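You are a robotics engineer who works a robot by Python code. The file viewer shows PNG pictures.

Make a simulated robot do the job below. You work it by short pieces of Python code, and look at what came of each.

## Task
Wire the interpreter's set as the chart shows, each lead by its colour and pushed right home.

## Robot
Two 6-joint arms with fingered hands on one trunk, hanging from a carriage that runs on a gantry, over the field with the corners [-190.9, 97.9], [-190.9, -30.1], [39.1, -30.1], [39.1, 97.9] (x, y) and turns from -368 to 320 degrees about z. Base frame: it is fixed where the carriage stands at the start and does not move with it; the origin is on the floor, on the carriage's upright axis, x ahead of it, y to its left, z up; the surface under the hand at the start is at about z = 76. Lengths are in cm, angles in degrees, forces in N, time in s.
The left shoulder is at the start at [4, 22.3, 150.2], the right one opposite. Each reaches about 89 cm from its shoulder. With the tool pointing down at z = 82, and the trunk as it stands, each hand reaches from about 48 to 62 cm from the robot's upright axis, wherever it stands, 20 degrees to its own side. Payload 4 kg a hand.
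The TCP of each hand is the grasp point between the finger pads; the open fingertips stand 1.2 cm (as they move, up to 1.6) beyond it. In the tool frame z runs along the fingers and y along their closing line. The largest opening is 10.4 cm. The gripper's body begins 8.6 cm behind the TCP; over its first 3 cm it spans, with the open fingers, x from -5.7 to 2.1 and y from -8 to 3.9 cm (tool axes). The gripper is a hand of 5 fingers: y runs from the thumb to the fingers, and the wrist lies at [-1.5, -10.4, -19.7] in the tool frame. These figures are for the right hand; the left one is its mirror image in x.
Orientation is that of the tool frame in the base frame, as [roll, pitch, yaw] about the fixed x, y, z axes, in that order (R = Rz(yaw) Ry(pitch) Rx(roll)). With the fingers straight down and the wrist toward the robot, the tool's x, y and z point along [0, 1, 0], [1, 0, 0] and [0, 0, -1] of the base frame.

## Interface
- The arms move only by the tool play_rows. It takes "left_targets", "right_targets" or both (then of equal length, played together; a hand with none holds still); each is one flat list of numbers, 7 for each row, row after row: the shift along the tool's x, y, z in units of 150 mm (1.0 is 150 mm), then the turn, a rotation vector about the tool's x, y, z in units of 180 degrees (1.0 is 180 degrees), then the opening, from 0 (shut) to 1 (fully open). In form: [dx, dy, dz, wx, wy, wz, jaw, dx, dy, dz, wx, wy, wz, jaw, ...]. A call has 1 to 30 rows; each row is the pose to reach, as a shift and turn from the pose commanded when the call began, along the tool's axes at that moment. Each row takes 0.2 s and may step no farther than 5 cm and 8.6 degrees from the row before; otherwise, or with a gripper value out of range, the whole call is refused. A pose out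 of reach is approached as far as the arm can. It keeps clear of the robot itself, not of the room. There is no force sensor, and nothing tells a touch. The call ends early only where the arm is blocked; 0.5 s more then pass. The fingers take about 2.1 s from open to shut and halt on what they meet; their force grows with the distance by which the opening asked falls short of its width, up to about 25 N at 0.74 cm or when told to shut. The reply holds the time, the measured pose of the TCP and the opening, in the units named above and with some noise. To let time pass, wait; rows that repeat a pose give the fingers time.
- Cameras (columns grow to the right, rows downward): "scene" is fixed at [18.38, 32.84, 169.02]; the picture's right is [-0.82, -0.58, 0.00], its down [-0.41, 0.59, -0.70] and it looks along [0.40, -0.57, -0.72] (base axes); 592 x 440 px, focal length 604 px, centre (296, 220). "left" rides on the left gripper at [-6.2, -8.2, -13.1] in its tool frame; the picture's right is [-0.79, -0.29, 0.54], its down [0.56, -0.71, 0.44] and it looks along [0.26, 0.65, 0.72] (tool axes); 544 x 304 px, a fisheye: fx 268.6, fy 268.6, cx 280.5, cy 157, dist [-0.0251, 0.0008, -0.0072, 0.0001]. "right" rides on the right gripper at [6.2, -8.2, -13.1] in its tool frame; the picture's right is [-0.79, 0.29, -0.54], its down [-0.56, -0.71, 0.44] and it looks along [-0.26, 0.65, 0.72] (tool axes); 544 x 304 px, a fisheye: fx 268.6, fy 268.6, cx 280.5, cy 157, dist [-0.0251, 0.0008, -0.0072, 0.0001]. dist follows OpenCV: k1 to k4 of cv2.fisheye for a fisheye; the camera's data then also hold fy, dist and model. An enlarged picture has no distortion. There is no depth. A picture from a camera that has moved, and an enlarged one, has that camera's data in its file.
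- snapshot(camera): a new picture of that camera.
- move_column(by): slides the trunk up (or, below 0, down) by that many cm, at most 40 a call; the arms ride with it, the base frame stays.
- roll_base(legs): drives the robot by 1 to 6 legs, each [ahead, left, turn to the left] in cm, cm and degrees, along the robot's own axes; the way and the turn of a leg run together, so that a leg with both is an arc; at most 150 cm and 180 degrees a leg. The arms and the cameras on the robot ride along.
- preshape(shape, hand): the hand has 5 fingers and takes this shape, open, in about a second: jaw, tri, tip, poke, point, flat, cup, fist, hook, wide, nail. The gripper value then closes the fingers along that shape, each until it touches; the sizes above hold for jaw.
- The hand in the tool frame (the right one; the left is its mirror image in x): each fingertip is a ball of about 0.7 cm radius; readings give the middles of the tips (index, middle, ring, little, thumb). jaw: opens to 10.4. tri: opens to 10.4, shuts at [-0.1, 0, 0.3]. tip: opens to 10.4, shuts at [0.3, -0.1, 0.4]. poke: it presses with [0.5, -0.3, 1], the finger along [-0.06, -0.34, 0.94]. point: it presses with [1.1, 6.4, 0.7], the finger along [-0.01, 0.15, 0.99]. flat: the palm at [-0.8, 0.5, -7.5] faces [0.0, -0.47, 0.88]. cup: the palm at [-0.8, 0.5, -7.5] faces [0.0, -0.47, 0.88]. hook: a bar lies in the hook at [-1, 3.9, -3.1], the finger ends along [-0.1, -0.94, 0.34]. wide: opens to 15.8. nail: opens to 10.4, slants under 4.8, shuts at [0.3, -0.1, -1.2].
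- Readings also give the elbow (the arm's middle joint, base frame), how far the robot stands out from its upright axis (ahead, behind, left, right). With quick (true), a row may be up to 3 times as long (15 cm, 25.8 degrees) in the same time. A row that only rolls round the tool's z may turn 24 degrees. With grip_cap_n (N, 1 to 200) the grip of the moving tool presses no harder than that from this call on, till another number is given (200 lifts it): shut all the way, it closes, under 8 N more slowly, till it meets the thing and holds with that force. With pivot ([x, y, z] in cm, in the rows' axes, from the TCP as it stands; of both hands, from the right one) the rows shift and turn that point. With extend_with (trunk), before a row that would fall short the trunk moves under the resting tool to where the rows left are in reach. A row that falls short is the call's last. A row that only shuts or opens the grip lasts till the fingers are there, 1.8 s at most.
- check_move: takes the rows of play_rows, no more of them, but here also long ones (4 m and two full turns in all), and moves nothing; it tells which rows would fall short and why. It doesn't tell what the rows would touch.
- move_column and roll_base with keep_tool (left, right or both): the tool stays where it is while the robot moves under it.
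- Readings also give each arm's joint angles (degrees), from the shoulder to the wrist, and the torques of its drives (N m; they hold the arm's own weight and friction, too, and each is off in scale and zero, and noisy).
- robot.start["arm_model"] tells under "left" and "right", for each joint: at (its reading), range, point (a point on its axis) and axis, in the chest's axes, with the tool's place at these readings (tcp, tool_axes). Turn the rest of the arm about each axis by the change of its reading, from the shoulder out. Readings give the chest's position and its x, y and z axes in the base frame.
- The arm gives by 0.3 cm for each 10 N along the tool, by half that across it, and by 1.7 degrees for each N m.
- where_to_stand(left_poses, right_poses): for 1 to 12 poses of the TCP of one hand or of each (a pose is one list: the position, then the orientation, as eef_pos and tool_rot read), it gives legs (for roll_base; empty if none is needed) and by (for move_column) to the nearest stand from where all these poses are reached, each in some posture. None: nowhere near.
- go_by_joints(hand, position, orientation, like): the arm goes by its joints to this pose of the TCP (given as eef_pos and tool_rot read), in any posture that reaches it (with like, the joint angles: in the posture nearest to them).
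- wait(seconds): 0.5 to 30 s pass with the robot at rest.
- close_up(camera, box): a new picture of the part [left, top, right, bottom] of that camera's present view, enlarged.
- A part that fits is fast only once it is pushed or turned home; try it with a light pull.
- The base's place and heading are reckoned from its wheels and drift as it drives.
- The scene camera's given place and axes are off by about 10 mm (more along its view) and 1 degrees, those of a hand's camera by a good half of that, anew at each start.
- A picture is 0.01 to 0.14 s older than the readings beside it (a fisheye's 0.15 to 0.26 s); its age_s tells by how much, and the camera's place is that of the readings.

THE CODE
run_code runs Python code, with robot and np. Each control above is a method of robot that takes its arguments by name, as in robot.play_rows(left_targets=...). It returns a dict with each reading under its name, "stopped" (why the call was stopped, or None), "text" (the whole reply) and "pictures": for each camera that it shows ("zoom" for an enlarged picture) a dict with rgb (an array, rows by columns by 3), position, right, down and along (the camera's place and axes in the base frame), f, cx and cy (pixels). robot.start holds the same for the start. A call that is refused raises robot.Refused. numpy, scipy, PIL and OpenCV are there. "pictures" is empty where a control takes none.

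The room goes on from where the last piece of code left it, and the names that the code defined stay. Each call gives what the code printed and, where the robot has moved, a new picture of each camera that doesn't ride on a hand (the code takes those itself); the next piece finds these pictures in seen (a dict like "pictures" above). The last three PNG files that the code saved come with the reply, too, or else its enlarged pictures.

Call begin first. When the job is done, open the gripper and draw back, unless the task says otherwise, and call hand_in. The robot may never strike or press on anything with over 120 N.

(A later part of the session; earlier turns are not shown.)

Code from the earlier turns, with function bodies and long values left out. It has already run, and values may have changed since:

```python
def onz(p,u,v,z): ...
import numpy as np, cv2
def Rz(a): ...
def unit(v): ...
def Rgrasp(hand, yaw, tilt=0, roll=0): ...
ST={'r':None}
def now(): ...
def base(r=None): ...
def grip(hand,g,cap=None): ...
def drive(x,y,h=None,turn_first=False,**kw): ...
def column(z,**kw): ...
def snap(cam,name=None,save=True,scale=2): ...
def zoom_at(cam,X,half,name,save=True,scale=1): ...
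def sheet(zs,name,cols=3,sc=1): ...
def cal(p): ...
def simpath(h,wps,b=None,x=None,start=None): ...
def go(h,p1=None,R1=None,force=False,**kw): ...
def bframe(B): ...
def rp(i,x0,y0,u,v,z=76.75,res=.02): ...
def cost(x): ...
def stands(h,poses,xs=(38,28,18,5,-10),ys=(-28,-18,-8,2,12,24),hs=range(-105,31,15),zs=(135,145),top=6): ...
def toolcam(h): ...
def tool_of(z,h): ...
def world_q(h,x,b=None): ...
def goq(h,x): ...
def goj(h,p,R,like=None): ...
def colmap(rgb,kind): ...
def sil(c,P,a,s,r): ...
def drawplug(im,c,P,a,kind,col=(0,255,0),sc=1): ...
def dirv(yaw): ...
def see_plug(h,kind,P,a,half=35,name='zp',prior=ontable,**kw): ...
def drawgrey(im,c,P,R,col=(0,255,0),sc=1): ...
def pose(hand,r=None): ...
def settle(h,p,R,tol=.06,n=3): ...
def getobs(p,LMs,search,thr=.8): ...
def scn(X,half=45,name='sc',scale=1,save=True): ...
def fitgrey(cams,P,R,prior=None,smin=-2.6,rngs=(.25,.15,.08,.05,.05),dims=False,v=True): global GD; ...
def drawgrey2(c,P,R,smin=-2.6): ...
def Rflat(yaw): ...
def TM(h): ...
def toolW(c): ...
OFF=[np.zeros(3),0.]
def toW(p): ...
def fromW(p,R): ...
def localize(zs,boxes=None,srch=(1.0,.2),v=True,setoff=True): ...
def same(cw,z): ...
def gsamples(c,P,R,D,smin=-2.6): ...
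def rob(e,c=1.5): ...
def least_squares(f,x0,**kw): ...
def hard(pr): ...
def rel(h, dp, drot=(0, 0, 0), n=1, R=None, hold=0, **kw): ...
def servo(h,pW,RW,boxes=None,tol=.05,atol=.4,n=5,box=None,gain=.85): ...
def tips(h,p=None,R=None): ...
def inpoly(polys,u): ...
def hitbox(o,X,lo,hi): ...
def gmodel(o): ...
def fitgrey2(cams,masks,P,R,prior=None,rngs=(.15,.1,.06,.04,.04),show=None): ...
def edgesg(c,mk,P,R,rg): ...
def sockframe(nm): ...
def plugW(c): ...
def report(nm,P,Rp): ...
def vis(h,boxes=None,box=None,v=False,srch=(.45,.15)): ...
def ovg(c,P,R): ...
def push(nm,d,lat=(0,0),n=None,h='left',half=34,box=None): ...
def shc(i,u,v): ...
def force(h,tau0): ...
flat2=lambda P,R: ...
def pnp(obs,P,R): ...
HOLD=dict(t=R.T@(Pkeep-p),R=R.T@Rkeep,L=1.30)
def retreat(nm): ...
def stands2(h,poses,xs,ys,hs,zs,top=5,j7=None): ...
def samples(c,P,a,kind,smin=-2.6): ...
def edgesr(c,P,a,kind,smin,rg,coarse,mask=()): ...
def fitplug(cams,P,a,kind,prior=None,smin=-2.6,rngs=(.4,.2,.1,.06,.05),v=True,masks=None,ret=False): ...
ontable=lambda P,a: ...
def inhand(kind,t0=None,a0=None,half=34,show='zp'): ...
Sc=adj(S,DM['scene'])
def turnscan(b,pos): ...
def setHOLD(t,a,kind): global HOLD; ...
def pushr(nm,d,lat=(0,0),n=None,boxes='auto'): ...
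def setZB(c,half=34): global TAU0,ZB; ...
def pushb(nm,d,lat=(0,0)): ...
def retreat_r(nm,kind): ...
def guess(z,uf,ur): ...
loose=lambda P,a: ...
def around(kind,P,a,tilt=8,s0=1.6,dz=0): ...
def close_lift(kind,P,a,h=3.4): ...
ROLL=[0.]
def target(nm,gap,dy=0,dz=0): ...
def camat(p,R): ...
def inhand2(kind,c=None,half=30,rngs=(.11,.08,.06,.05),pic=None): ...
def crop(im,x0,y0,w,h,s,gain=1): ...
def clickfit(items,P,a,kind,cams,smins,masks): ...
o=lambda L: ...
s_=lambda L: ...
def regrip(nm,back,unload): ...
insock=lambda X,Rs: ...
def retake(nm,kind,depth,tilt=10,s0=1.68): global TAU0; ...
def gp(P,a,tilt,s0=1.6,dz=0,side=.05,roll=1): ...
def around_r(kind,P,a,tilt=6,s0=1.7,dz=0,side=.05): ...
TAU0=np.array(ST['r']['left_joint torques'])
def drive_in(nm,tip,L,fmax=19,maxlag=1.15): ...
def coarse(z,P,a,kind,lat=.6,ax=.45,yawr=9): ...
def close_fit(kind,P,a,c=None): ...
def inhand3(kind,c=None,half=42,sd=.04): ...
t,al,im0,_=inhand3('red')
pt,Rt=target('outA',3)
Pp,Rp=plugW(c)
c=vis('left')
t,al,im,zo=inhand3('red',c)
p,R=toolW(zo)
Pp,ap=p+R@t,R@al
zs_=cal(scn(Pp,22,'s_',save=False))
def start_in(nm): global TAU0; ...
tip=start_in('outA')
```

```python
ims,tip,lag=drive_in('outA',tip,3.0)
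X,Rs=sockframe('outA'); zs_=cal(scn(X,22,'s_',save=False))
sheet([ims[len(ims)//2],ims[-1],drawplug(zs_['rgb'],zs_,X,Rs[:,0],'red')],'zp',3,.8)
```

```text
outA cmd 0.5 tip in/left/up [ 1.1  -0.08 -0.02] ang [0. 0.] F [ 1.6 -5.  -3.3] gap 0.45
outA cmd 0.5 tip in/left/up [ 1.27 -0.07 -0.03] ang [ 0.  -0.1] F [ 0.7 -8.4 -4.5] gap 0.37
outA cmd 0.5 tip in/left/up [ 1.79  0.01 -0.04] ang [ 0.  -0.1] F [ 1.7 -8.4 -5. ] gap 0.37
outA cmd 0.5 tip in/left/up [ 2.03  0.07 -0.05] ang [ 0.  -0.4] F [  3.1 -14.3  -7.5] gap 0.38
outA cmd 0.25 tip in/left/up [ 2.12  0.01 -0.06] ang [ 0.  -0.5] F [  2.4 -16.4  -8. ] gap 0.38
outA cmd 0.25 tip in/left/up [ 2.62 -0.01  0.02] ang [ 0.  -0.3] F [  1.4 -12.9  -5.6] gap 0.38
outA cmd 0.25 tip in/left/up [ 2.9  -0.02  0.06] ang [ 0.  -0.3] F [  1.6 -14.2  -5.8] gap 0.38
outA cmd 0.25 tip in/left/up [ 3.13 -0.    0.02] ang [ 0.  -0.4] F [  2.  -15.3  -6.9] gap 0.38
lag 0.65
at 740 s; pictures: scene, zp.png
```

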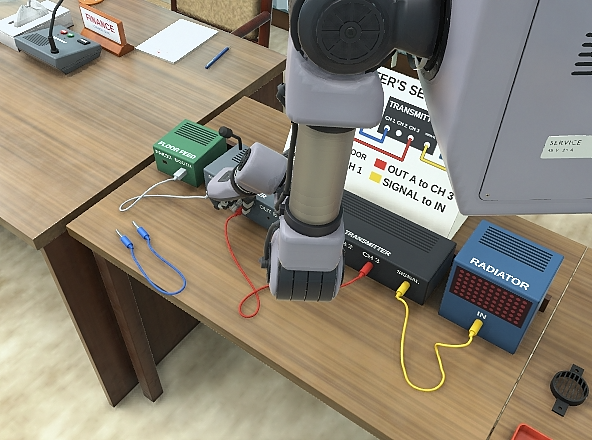

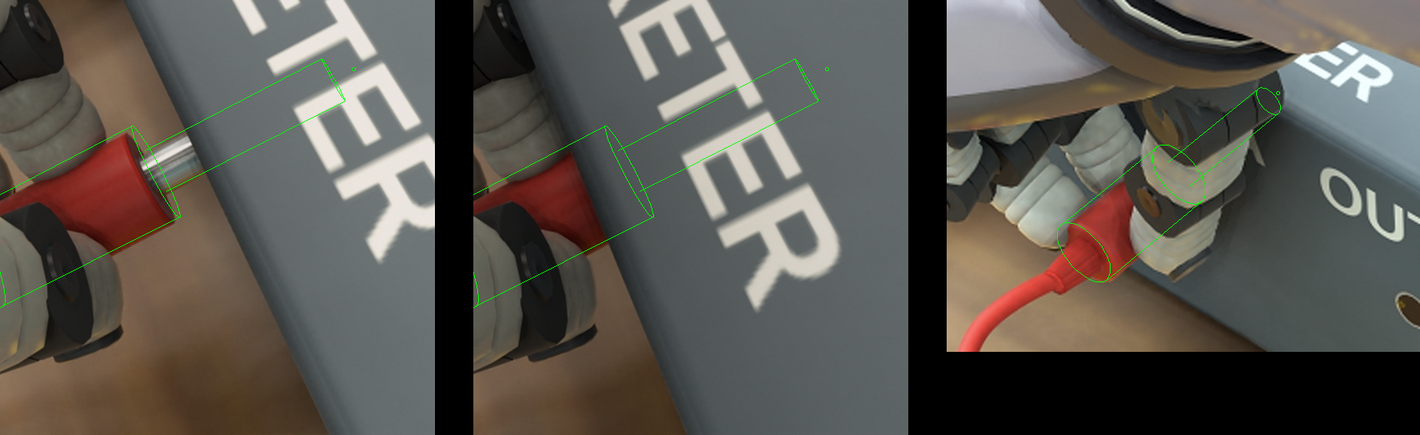

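```python
for d in (.2,-1.25,1.05,-.55): im,tip=pushr('outA',d)
grip('left',.28)
i3=retreat_r('outA','red')
go('left',[83,-22,89],Rgrasp('left',-90,6)); column(152)
zs_=cal(scn([90,-15,76.7],60,'s_',save=False))
P0=onz(Sc,139,230,76.7); P1=onz(Sc,147,238,76.7); Pb2,ab2=fitplug([zs_],P0,P0-P1,'blue',ontable,rngs=(.8,.5,.25,.1,.06))
P0=onz(Sc,122,238,76.7); P1=onz(Sc,130,246,76.7); Pb1,ab1=fitplug([zs_],P0,P0-P1,'blue',ontable,rngs=(.8,.5,.25,.1,.06))
z_=dict(zs_); z_['rgb']=drawplug(zs_['rgb'],zs_,Pb1,ab1,'blue')
sheet([i3,drawplug(z_['rgb'],zs_,Pb2,ab2,'blue')],'zp',2,.9)
```

```text
outA cmd 0.2 tip in/left/up [ 3.15  0.02 -0.02] ang [ 0.  -0.5] F [  4.6 -18.7  -9.8] gap 0.38
outA cmd -1.25 tip in/left/up [ 2.97 -0.05  0.12] ang [-0.1  0.4] F [-2.1  2.6  0.5] gap 0.39
outA cmd 1.05 tip in/left/up [ 3.09 -0.03  0.02] ang [ 0.  -0.4] F [  0.1 -11.4  -5.8] gap 0.38
outA cmd -0.55 tip in/left/up [ 3.05 -0.01  0.04] ang [-0.  -0.1] F [ 1.6 -7.  -5. ] gap 0.39
loc n [17, 7] med px 0.06 tool W [ 80.35 -26.38  86.03] W-base [ 0.04  0.1  -0.02] [-0.02 -0.06 -0.12]
red P [ 80.01 -34.55  79.96] yaw -92.0 pitch 0.6 n [100] med mm 0.013 sd [0.008 0.005 0.016] [0.2 0.4]
gap to face -0.023
left at [83.1, -22.13, 88.95] err [ 0.04 -0.14 -0.03] [ 0.   0.  -0.2] q [-21.7, 23.6, 0.0, 103.6, -10.4, -59.0, 71.0]
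base (25.46, -22.2, -52.0, 151.97)
blue P [ 95.83 -18.1   76.7 ] yaw -14.2 pitch -0.1 n [158] med mm 0.078 sd [0.01  0.006 0.01 ] [0.1 0.2]
blue P [ 96.77 -14.33  76.7 ] yaw -14.0 pitch -0.1 n [159] med mm 0.076 sd [0.01  0.006 0.01 ] [0.1 0.2]
at 753 s; pictures: scene, zp.png
```

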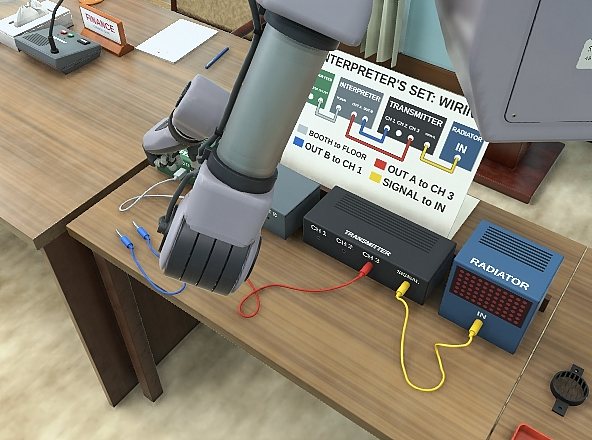

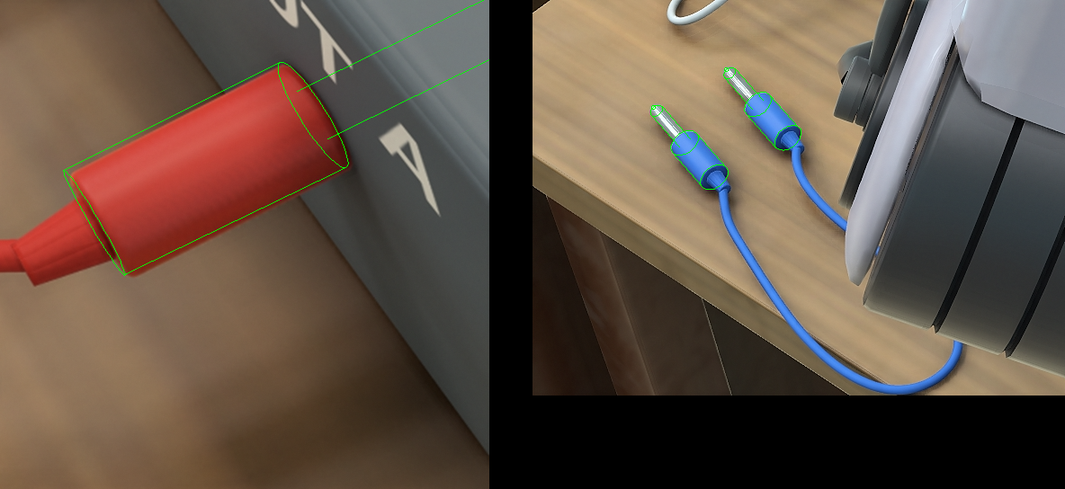

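```python
import inspect
print(now() if callable(now) else now)
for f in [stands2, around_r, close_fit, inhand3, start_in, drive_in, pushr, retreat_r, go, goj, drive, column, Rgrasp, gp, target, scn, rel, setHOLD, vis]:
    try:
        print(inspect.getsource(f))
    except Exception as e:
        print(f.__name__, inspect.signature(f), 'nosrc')
```

```text
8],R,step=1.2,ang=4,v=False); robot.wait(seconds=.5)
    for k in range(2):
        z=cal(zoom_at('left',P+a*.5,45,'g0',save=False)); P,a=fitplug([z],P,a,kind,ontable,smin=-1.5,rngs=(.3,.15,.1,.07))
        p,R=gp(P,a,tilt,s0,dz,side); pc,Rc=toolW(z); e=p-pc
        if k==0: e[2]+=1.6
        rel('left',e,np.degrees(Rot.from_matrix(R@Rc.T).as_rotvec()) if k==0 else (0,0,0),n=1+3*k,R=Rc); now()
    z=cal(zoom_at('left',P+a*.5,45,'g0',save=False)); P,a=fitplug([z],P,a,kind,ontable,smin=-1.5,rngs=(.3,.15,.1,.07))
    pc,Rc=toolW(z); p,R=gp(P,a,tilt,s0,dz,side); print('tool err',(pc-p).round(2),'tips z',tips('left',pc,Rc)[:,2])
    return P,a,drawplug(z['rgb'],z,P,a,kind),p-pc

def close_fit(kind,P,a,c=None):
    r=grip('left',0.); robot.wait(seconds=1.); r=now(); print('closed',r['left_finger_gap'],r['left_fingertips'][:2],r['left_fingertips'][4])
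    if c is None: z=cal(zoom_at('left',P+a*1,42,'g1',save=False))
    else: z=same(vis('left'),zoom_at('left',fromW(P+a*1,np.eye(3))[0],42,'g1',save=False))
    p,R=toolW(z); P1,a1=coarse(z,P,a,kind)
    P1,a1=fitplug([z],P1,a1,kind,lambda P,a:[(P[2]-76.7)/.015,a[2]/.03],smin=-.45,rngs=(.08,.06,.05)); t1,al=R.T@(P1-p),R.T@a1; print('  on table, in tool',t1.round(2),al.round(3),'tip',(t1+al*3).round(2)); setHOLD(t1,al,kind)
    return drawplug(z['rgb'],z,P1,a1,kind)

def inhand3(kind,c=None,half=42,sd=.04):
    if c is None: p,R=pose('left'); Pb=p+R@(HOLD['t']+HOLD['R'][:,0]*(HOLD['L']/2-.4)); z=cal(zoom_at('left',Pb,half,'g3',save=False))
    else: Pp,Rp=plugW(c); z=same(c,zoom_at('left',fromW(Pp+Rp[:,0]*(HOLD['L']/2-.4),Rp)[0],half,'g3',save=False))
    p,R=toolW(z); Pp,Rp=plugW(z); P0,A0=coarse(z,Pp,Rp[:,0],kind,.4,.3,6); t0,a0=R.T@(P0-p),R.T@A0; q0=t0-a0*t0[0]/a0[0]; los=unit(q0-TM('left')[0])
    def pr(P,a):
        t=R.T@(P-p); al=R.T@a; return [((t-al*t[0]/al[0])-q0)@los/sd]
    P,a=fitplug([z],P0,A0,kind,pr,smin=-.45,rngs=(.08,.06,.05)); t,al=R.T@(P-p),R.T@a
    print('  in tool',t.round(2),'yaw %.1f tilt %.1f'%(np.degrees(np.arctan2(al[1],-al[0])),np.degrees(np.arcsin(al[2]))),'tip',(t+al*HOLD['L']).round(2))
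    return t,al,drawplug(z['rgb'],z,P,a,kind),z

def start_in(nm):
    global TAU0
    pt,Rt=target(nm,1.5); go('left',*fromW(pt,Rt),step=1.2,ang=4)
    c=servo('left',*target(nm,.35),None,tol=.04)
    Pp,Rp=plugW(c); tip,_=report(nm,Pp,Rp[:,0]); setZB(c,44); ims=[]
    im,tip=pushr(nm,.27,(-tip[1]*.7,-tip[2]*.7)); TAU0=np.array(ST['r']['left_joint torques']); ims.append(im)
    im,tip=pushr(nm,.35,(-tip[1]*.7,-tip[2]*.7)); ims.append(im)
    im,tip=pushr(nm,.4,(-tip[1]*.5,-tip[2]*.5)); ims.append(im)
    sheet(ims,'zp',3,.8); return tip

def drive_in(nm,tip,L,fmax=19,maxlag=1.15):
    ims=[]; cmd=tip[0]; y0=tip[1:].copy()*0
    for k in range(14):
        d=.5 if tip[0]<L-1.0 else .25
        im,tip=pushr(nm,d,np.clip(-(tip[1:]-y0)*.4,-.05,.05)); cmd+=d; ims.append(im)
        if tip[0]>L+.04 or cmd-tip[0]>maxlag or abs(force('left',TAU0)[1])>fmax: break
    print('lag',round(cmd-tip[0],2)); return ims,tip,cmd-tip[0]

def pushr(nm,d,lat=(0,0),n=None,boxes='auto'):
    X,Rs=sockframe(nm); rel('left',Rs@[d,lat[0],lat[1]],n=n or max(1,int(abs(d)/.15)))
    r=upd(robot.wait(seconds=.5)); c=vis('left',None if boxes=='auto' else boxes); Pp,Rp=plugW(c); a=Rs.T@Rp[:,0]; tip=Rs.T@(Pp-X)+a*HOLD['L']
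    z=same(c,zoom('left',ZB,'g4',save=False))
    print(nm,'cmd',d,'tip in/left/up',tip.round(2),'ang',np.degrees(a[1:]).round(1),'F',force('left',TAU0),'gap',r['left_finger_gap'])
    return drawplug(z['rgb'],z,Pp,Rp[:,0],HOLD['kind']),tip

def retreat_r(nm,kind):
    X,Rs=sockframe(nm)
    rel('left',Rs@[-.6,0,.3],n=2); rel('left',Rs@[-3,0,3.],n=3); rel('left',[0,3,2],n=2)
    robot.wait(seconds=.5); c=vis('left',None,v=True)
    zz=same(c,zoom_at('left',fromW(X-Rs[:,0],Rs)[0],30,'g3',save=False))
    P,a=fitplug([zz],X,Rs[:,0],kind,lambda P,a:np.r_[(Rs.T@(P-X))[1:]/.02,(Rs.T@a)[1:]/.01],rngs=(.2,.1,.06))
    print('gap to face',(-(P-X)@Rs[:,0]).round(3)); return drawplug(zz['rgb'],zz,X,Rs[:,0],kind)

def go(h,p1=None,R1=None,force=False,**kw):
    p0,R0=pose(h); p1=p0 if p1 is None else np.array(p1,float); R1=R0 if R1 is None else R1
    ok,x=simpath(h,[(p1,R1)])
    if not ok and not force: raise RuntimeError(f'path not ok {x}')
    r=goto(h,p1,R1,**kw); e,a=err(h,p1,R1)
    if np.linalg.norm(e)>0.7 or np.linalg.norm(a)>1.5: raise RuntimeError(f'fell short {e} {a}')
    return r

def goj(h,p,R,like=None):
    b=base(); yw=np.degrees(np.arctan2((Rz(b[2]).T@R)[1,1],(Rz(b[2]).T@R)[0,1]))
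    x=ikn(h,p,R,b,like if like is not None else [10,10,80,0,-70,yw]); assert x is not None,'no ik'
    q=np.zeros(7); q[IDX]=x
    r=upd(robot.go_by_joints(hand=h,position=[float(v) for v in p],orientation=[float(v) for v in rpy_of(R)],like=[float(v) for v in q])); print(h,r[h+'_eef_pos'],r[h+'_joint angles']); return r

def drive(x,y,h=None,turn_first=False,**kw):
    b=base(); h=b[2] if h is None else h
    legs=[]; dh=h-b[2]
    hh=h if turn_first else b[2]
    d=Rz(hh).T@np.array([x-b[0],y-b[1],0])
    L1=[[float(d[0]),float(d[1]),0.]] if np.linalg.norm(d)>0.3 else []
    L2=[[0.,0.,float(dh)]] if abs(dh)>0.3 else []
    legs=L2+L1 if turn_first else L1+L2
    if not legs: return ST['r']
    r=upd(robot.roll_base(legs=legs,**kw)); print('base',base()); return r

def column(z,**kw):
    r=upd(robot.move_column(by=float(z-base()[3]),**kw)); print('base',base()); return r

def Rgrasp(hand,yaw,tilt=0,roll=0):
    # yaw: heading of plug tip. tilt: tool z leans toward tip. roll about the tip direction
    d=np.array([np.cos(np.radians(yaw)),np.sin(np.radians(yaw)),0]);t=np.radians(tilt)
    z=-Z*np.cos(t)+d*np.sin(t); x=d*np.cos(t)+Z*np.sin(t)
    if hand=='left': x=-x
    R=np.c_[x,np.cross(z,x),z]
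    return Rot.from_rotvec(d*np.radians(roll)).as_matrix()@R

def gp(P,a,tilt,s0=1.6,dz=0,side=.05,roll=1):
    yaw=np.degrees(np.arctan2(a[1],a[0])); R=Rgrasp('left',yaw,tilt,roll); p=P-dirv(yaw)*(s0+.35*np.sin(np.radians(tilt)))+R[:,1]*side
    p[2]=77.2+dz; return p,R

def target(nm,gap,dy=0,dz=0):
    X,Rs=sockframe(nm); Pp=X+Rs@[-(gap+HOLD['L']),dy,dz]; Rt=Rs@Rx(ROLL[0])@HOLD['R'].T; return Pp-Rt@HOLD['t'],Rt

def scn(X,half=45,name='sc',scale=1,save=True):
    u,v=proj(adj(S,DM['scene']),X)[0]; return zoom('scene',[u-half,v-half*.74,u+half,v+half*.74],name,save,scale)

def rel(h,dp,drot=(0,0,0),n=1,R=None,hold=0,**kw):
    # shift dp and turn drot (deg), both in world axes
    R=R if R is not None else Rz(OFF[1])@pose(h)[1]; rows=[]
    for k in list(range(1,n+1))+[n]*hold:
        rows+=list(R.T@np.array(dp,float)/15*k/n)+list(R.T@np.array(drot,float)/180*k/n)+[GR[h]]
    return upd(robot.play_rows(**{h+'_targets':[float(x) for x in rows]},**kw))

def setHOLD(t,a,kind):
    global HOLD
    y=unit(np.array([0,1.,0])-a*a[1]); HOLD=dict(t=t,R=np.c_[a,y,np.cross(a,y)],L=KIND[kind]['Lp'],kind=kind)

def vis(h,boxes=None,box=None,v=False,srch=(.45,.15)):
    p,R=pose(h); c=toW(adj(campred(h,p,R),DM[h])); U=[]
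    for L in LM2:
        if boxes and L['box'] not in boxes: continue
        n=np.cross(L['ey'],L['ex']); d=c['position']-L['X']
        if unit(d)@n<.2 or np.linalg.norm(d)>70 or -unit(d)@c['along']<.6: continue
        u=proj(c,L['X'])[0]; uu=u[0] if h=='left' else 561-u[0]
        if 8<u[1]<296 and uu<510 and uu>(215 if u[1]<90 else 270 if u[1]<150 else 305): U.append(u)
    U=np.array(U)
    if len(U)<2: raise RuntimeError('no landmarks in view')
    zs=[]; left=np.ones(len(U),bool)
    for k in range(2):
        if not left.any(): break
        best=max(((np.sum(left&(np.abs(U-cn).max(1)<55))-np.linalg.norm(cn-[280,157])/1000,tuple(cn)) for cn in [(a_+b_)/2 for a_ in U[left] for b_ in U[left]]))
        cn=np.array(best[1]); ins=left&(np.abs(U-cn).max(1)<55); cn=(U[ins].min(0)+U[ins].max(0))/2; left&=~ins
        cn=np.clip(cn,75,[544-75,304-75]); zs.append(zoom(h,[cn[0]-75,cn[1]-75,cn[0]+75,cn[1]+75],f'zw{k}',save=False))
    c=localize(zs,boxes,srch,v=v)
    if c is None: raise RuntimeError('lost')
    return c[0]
at 754 s; pictures: scene
```

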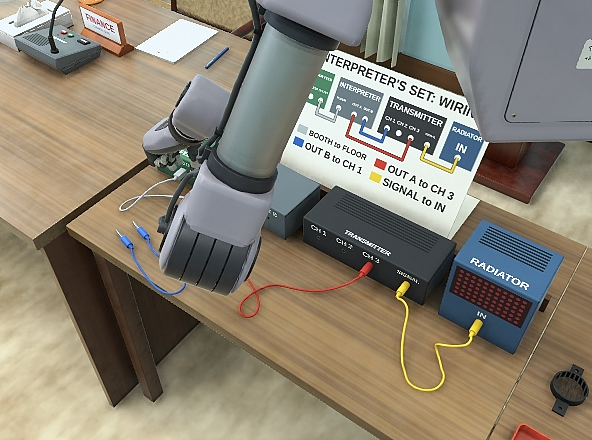

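```python
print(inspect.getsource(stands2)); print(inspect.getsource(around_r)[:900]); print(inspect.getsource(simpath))
print(Pb2,ab2,Pb1,ab1, base(), ST['r']['left_joint angles'])
```

```text
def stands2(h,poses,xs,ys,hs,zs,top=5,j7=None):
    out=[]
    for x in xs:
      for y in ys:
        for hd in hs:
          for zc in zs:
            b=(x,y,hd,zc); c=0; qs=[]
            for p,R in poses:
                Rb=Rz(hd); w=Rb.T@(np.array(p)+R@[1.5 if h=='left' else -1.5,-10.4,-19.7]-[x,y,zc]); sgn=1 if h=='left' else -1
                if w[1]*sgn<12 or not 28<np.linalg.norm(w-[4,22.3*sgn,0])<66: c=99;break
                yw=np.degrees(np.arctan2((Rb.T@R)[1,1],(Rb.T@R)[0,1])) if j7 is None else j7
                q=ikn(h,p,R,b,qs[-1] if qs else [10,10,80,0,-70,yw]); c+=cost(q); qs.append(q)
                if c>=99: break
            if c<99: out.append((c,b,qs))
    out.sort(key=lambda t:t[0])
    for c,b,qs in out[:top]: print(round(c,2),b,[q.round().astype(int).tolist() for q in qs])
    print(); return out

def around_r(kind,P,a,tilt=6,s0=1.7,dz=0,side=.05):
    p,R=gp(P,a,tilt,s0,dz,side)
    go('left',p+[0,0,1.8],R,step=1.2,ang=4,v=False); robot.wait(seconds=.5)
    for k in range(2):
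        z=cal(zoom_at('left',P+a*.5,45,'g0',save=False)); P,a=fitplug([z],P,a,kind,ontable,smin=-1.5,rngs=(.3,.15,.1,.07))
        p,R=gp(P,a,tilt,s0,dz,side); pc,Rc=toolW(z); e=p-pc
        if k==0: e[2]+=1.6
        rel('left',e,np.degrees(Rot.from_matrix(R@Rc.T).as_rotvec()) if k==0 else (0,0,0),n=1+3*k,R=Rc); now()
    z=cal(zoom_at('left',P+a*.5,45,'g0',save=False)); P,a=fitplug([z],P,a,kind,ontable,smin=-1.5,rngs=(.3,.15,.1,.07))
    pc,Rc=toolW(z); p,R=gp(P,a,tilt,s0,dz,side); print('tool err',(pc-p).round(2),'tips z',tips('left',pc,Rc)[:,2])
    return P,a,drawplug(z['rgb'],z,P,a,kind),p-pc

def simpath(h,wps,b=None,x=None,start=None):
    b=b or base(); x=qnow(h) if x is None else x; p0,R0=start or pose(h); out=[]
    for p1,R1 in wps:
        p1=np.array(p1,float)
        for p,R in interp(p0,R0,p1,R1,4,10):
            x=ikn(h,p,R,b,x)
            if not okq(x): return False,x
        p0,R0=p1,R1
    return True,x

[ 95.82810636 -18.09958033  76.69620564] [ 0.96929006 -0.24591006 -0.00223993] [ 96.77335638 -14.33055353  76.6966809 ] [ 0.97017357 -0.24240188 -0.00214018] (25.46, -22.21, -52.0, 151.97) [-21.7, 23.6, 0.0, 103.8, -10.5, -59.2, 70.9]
at 754 s; pictures: none, as the robot has not moved
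```

```python
p,R=gp(Pb2,ab2,6,1.7,0,.08)
poses=[(p+[0,0,16],R),(p,R),(p+[-8,-3,6],Rgrasp('left',-50,6)),(p+[-14,-5,6],Rgrasp('left',-90,6))]
o=stands2('left',poses,[28,32,36,38.5],[-30,-26,-22,-16],[-55,-45,-35,-25],[140,143],top=8,j7=130)
```

```text
0.45 (32, -30, -35, 143) [[11, 10, 81, -28, -99, 107], [19, 7, 39, -34, -69, 125], [-7, 3, 85, -34, -66, 89], [-21, 4, 99, -19, -46, 49]]
0.47 (28, -30, -55, 143) [[-13, 41, 93, 9, -103, 134], [3, 24, 51, -9, -74, 131], [-24, 25, 92, -15, -71, 113], [-38, 25, 99, -21, -44, 90]]
0.52 (32, -30, -35, 140) [[12, 11, 86, -28, -103, 105], [16, 7, 50, -32, -76, 121], [-8, 4, 92, -33, -71, 86], [-22, 5, 105, -17, -51, 47]]
0.55 (28, -30, -45, 143) [[5, 25, 83, -12, -101, 116], [17, 16, 38, -22, -69, 127], [-12, 15, 86, -23, -69, 99], [-26, 17, 98, -17, -46, 67]]
0.57 (28, -30, -35, 140) [[18, 12, 77, -27, -100, 105], [25, 9, 36, -32, -70, 122], [-3, 7, 86, -30, -70, 85], [-17, 9, 101, -13, -52, 47]]
0.58 (32, -30, -45, 143) [[-1, 23, 91, -13, -105, 118], [8, 15, 52, -22, -75, 127], [-17, 12, 91, -27, -70, 100], [-31, 13, 101, -22, -45, 68]]
0.62 (32, -26, -45, 143) [[5, 17, 87, -19, -105, 116], [12, 11, 48, -26, -76, 129], [-12, 7, 89, -31, -71, 98], [-26, 7, 100, -24, -47, 64]]
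0.63 (28, -26, -55, 143) [[-5, 34, 90, 1, -106, 129], [8, 21, 47, -13, -75, 132], [-18, 20, 90, -19, -74, 109], [-32, 20, 99, -21, -48, 83]]
at 754 s; pictures: none, as the robot has not moved
```

```python
print(ST['r']['right_eef_pos'],ST['r'].get('right_elbow'))
drive(32,-29,-36)
p,R=gp(Pb2,ab2,6,1.7,0,.08)
goj('left',p+[0,0,25],R,like=[10,9,70,-26,-95,125])
column(143); r=now(); print(r['left_eef_pos'],r['right_eef_pos'],r['left_joint angles'])
grip('left',.24,200); OFF[0]=np.zeros(3);OFF[1]=0.
z=cal(zoom_at('left',Pb2,60,'g3',save=False))
im0=drawplug(z['rgb'],z,Pb2,ab2,'blue'); im0=drawplug(im0,z,Pb1,ab1,'blue')
s=snap('left')
sheet([im0],'zp',1,1)
```

```text
[22.95, -93.6, 134.75] [-14.74, -62.2, 147.06]
base (31.82, -29.27, -36.2, 151.97)
left [94.17, -17.55, 102.19] [11.3, 10.2, 0.0, 81.0, -27.8, -99.9, 108.3]
base (31.82, -29.27, -36.2, 143.0)
[94.22, -17.6, 93.12] [48.92, -98.24, 125.83] [11.2, 10.2, 0.0, 81.0, -27.8, -99.8, 108.2]
at 761 s; pictures: scene, left.png, zp.png
```

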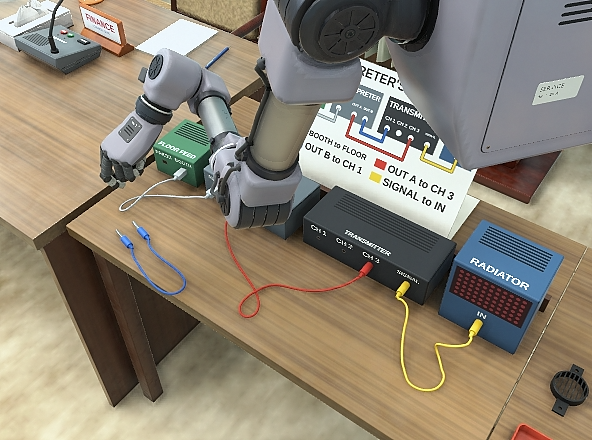

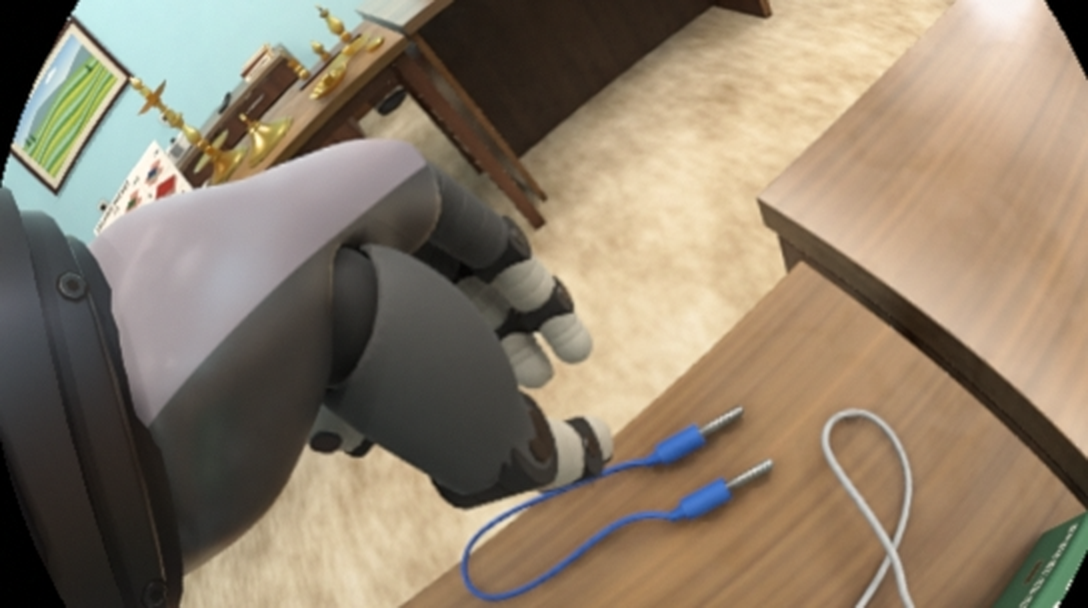

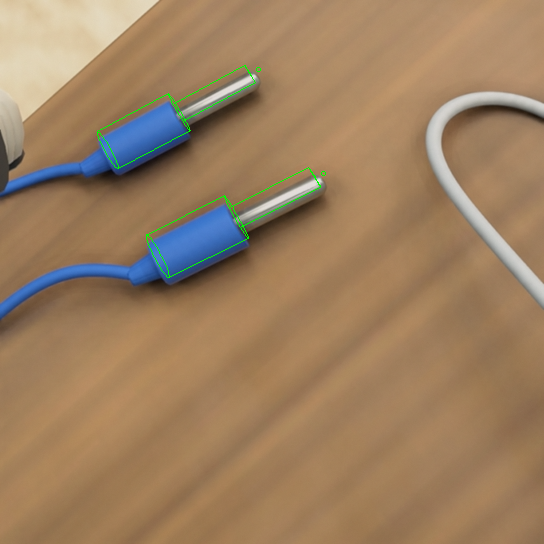

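```python
P,a=fitplug([cal(zoom_at('left',Pb2,45,'g3',save=False))],Pb2,ab2,'blue',ontable,rngs=(.5,.3,.2,.1,.06),smin=-2.7); print(P,a)
p,R=gp(P,a,6,1.7,0,.08)
go('left',p+[0,0,6],R,step=2,ang=4); robot.wait(seconds=.5)
z=cal(zoom_at('left',P,45,'g3',save=False))
P,a=fitplug([z],P,a,'blue',ontable,rngs=(.5,.3,.2,.1,.06),smin=-2.7); print(P,a)
im1=drawplug(z['rgb'],z,P,a,'blue')
P,a,im,e=around_r('blue',P,a,side=.08); print(P,a,e)
s=snap('left')
sheet([im1,im],'zp',2,1)
```

```text
blue P [ 95.7  -18.29  76.69] yaw -14.3 pitch -0.2 n [163] med mm 0.059 sd [0.004 0.004 0.01 ] [0.1 0.2]
[ 95.69976941 -18.29184606  76.69224737] [ 0.96893175 -0.24731363 -0.00268809]
left at [94.3, -17.69, 83.34] err [0.21 0.16 0.1 ] [-0.1  0.  -0. ] q [13.9, 8.1, 0.0, 59.1, -29.7, -83.0, 117.7]
blue P [ 95.78 -18.18  76.69] yaw -14.2 pitch -0.1 n [140] med mm 0.063 sd [0.004 0.005 0.01 ] [0.1 0.2]
[ 95.78190398 -18.18300965  76.68596517] [ 0.96924072 -0.24610414 -0.00227624]
blue P [ 95.74 -18.2   76.69] yaw -14.3 pitch -0.2 n [126] med mm 0.045 sd [0.003 0.006 0.01 ] [0.1 0.2]
blue P [ 95.79 -18.14  76.69] yaw -14.2 pitch -0.2 n [125] med mm 0.061 sd [0.003 0.006 0.01 ] [0.1 0.2]
blue P [ 95.82 -18.26  76.7 ] yaw -14.1 pitch -0.2 n [126] med mm 0.029 sd [0.003 0.007 0.01 ] [0.1 0.2]
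tool err [ 0.05 -0.3   0.15] tips z [77.1  76.87 76.96]
[ 95.82003275 -18.25570022  76.6967772 ] [ 0.96987448 -0.24358535 -0.00311043] [-0.05123812  0.2967982  -0.14760976]
at 767 s; pictures: scene, left.png, zp.png
```

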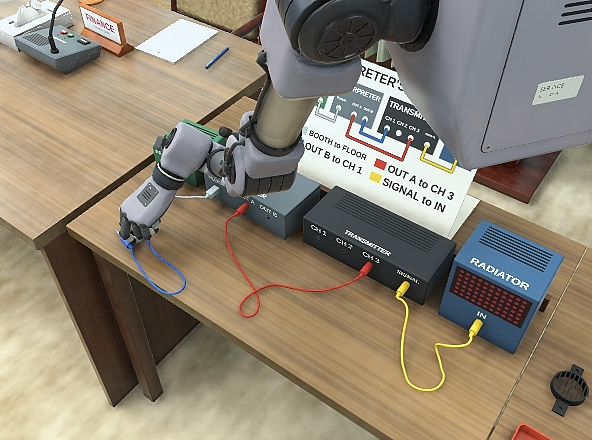

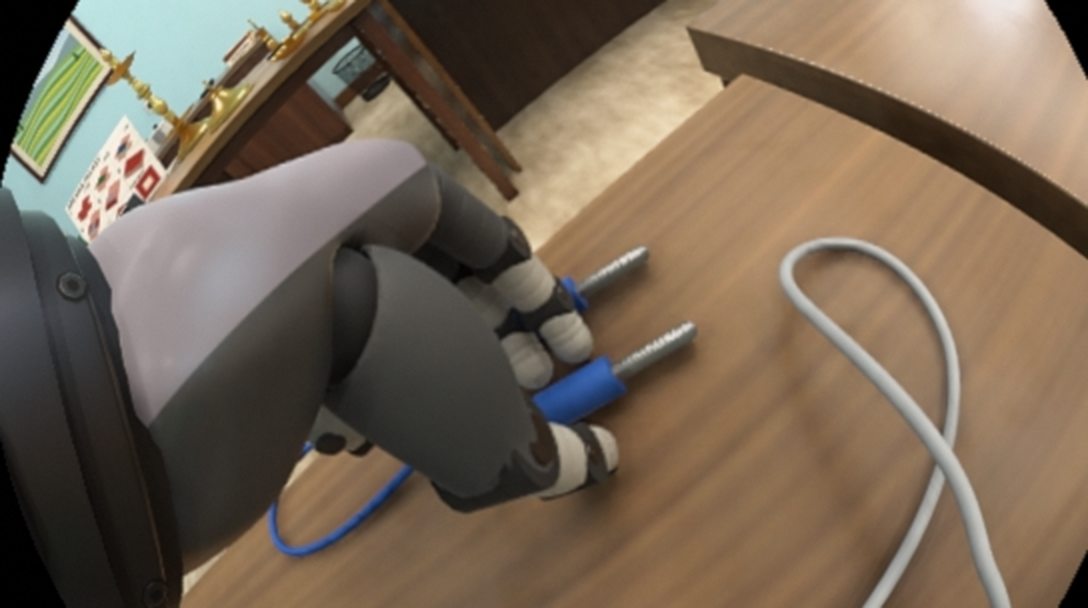

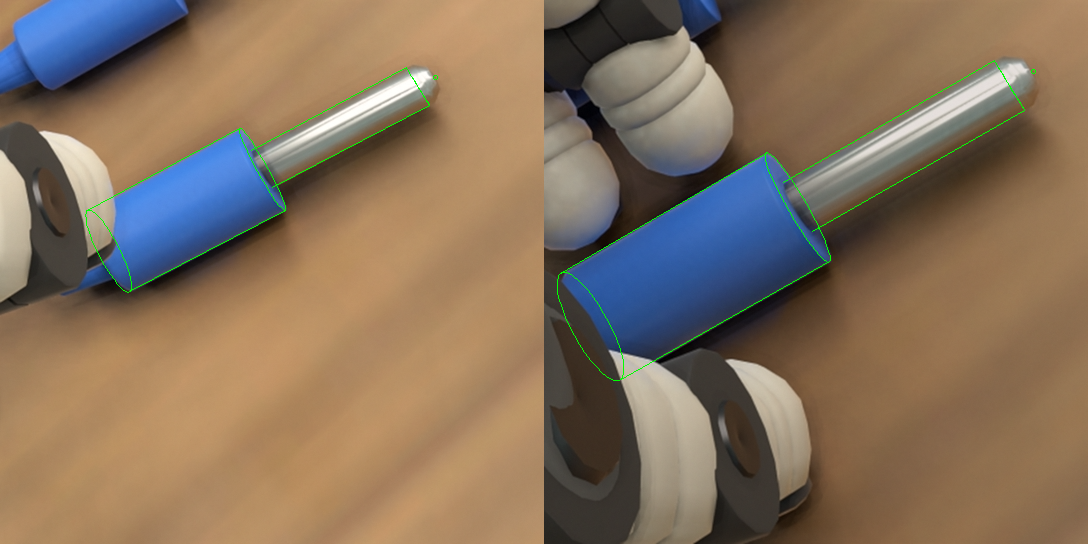

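```python
rel('left',[e[0]*.6,e[1]*.6,min(e[2],0)-.1]); robot.wait(seconds=.5); r=now()
z=cal(zoom_at('left',P+a*.5,45,'g0',save=False)); P,a=fitplug([z],P,a,'blue',ontable,smin=-1.5,rngs=(.3,.15,.1,.07))
pc,Rc=toolW(z); p,R=gp(P,a,6,1.7,0,.08); print('tool err',(pc-p).round(2),'tips z',tips('left',pc,Rc)[:,2])
im1=drawplug(z['rgb'],z,P,a,'blue')
im2=close_fit('blue',P,a)
s=snap('left')
sheet([im1,im2],'zp',2,1)
```

```text
blue P [ 95.74 -18.26  76.7 ] yaw -14.0 pitch -0.2 n [125] med mm 0.027 sd [0.003 0.007 0.01 ] [0.1 0.2]
tool err [ 0.11 -0.24  0.06] tips z [77.02 76.81 76.87]
closed 0.68 [[-0.66, 1.19, 0.39], [1.01, 1.06, 0.25]] [-0.05, -1.04, 0.24]
blue P [ 95.83 -18.33  76.69] yaw -13.0 pitch -1.3 n [92] med mm 0.031 sd [0.003 0.01  0.015] [0.3 0.4]
  on table, in tool [-1.48 -0.04  0.67] [-0.991  0.023  0.135] tip [-4.46  0.03  1.07]
at 772 s; pictures: scene, left.png, zp.png
```

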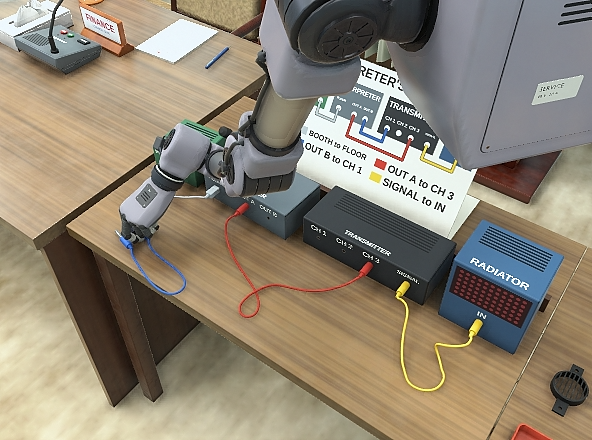

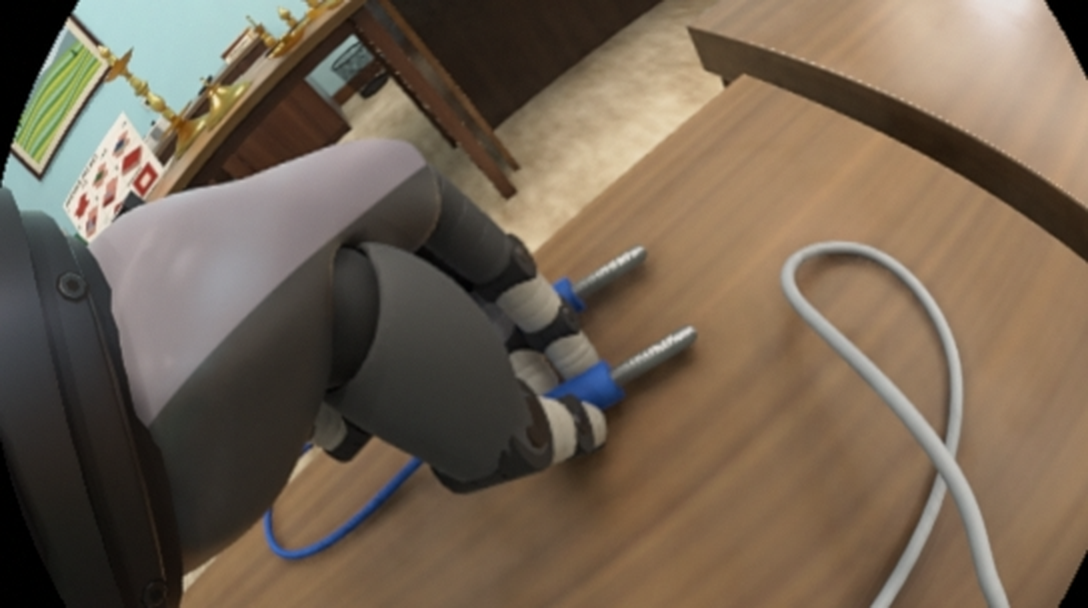

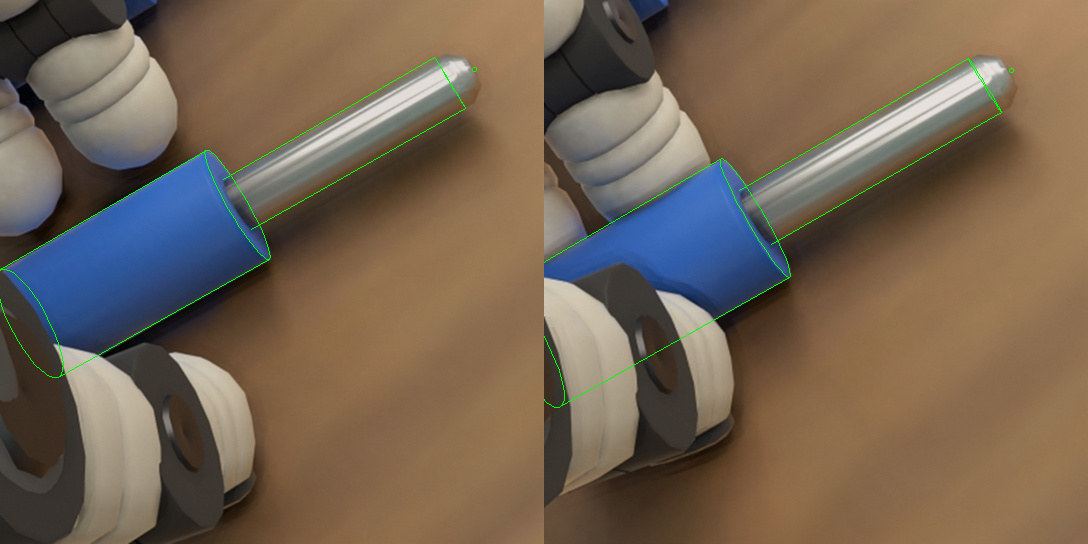

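```python
rel('left',[0,0,3.5],n=5); robot.wait(seconds=.5); r=now(); print(r['left_finger_gap'],r['left_fingertips'])
t,al,im,z=inhand3('blue'); setHOLD(t,al,'blue')
s=snap('left')
sheet([im],'zp',1,1)
```

```text
0.67 [[-0.66, 1.19, 0.39], [1.01, 1.06, 0.25], [2.73, -0.5, -6.56], [4.31, -0.78, -6.98], [-0.05, -1.04, 0.24]]
blue P [ 95.52 -18.25  79.96] yaw -13.2 pitch -3.8 n [100] med mm 0.044 sd [0.004 0.021 0.032] [0.3 0.4]
  in tool [-1.46 -0.07  0.76] yaw 1.1 tilt 10.0 tip [-4.41 -0.01  1.28]
at 774 s; pictures: scene, left.png, zp.png
```

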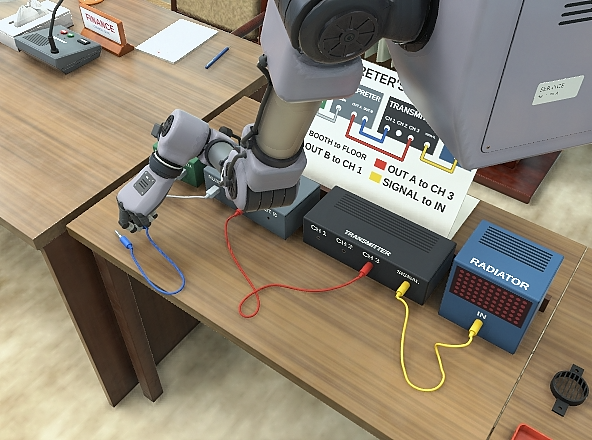

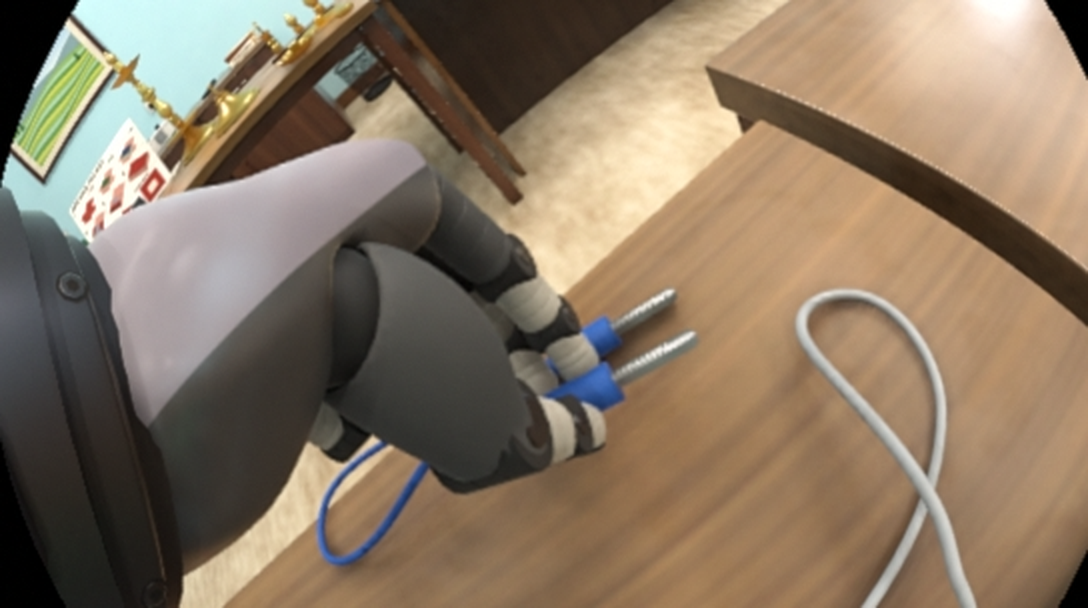

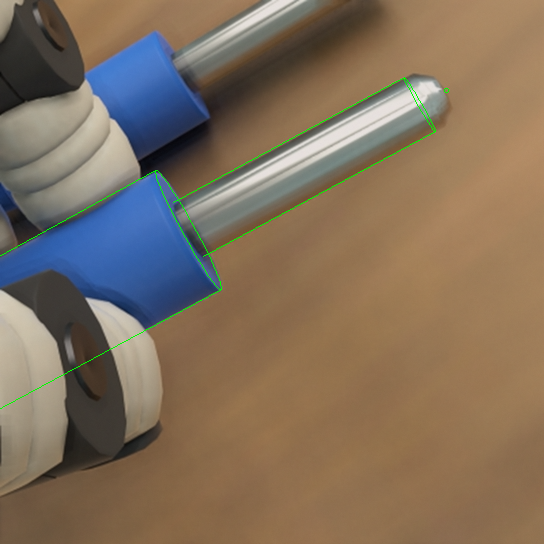

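```python
go('left',[90,-20.5,82],Rgrasp('left',-45,8),step=1.2,ang=3)
go('left',[83,-23,82.5],Rgrasp('left',-80,8),step=1.2,ang=3); robot.wait(seconds=.5); r=now(); print(r['left_finger_gap'])
t,al,im,z=inhand3('blue'); setHOLD(t,al,'blue')
s=snap('left')
sheet([im],'zp',1,1)
```

```text
left at [89.94, -20.73, 81.95] err [-0.15 -0.17  0.01] [0.  0.3 0.1] q [-1.0, 5.4, 0.0, 75.4, -33.4, -65.4, 96.5]
left at [83.52, -22.88, 82.29] err [ 0.42  0.12 -0.12] [-0.1 -0.1  0.1] q [-15.5, 4.6, 0.0, 91.3, -24.7, -47.6, 63.7]
0.61
blue P [ 83.61 -24.45  81.68] yaw -76.9 pitch -3.6 n [99] med mm 0.077 sd [0.019 0.009 0.033] [0.2 0.4]
  in tool [-1.47 -0.05  0.87] yaw 3.0 tilt 11.7 tip [-4.4   0.1   1.47]
at 781 s; pictures: scene, left.png, zp.png
```

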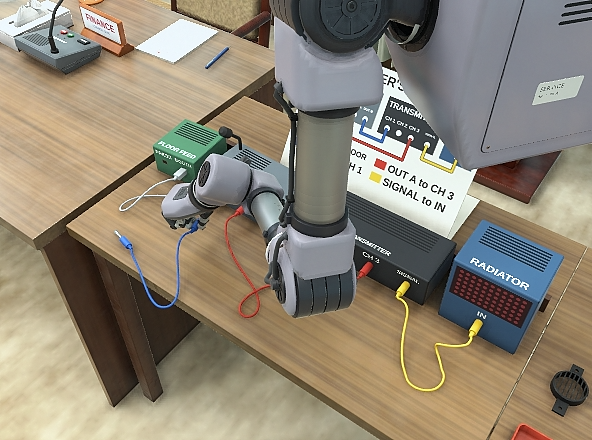

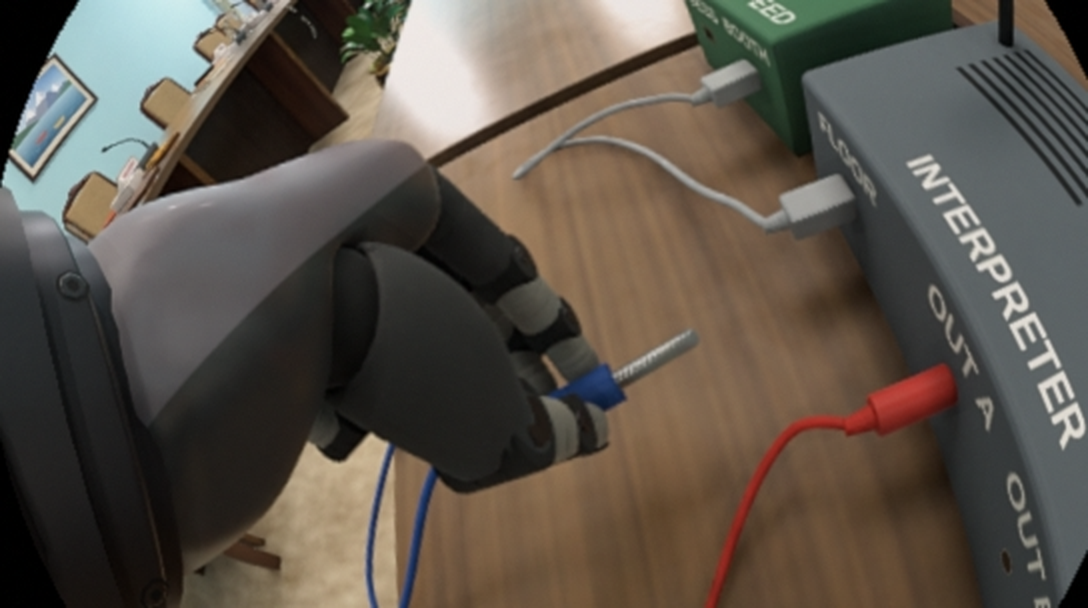

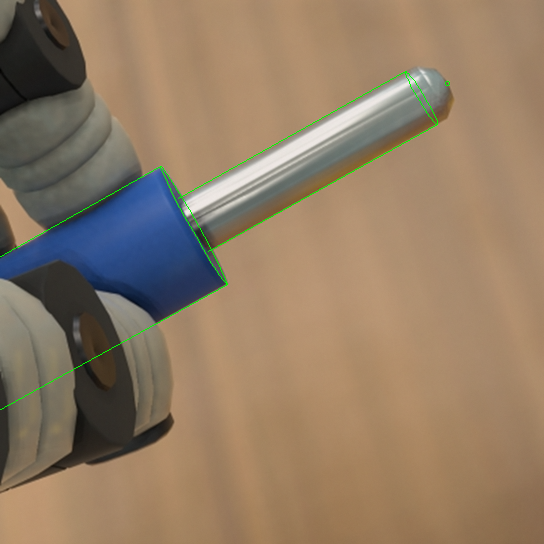

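```python
go('left',[82,-25,82.5],Rgrasp('left',-88,10),step=1.2,ang=3)
b=base(); drive(b[0]-15,b[1],b[2]); r=now(); print(r['left_eef_pos'],r['left_finger_gap'])
s=snap('left')
im=scn([82,-16,76],80,'sc')
```

```text
left at [81.83, -24.84, 82.49] err [-0.24  0.24  0.05] [ 0.  -0.3 -0.2] q [-17.4, 3.4, 0.0, 94.1, -19.5, -43.6, 53.7]
base (17.19, -28.88, -36.4, 142.94)
[67.13, -24.75, 82.58] 0.54
at 784 s; pictures: scene, left.png, sc.png
```

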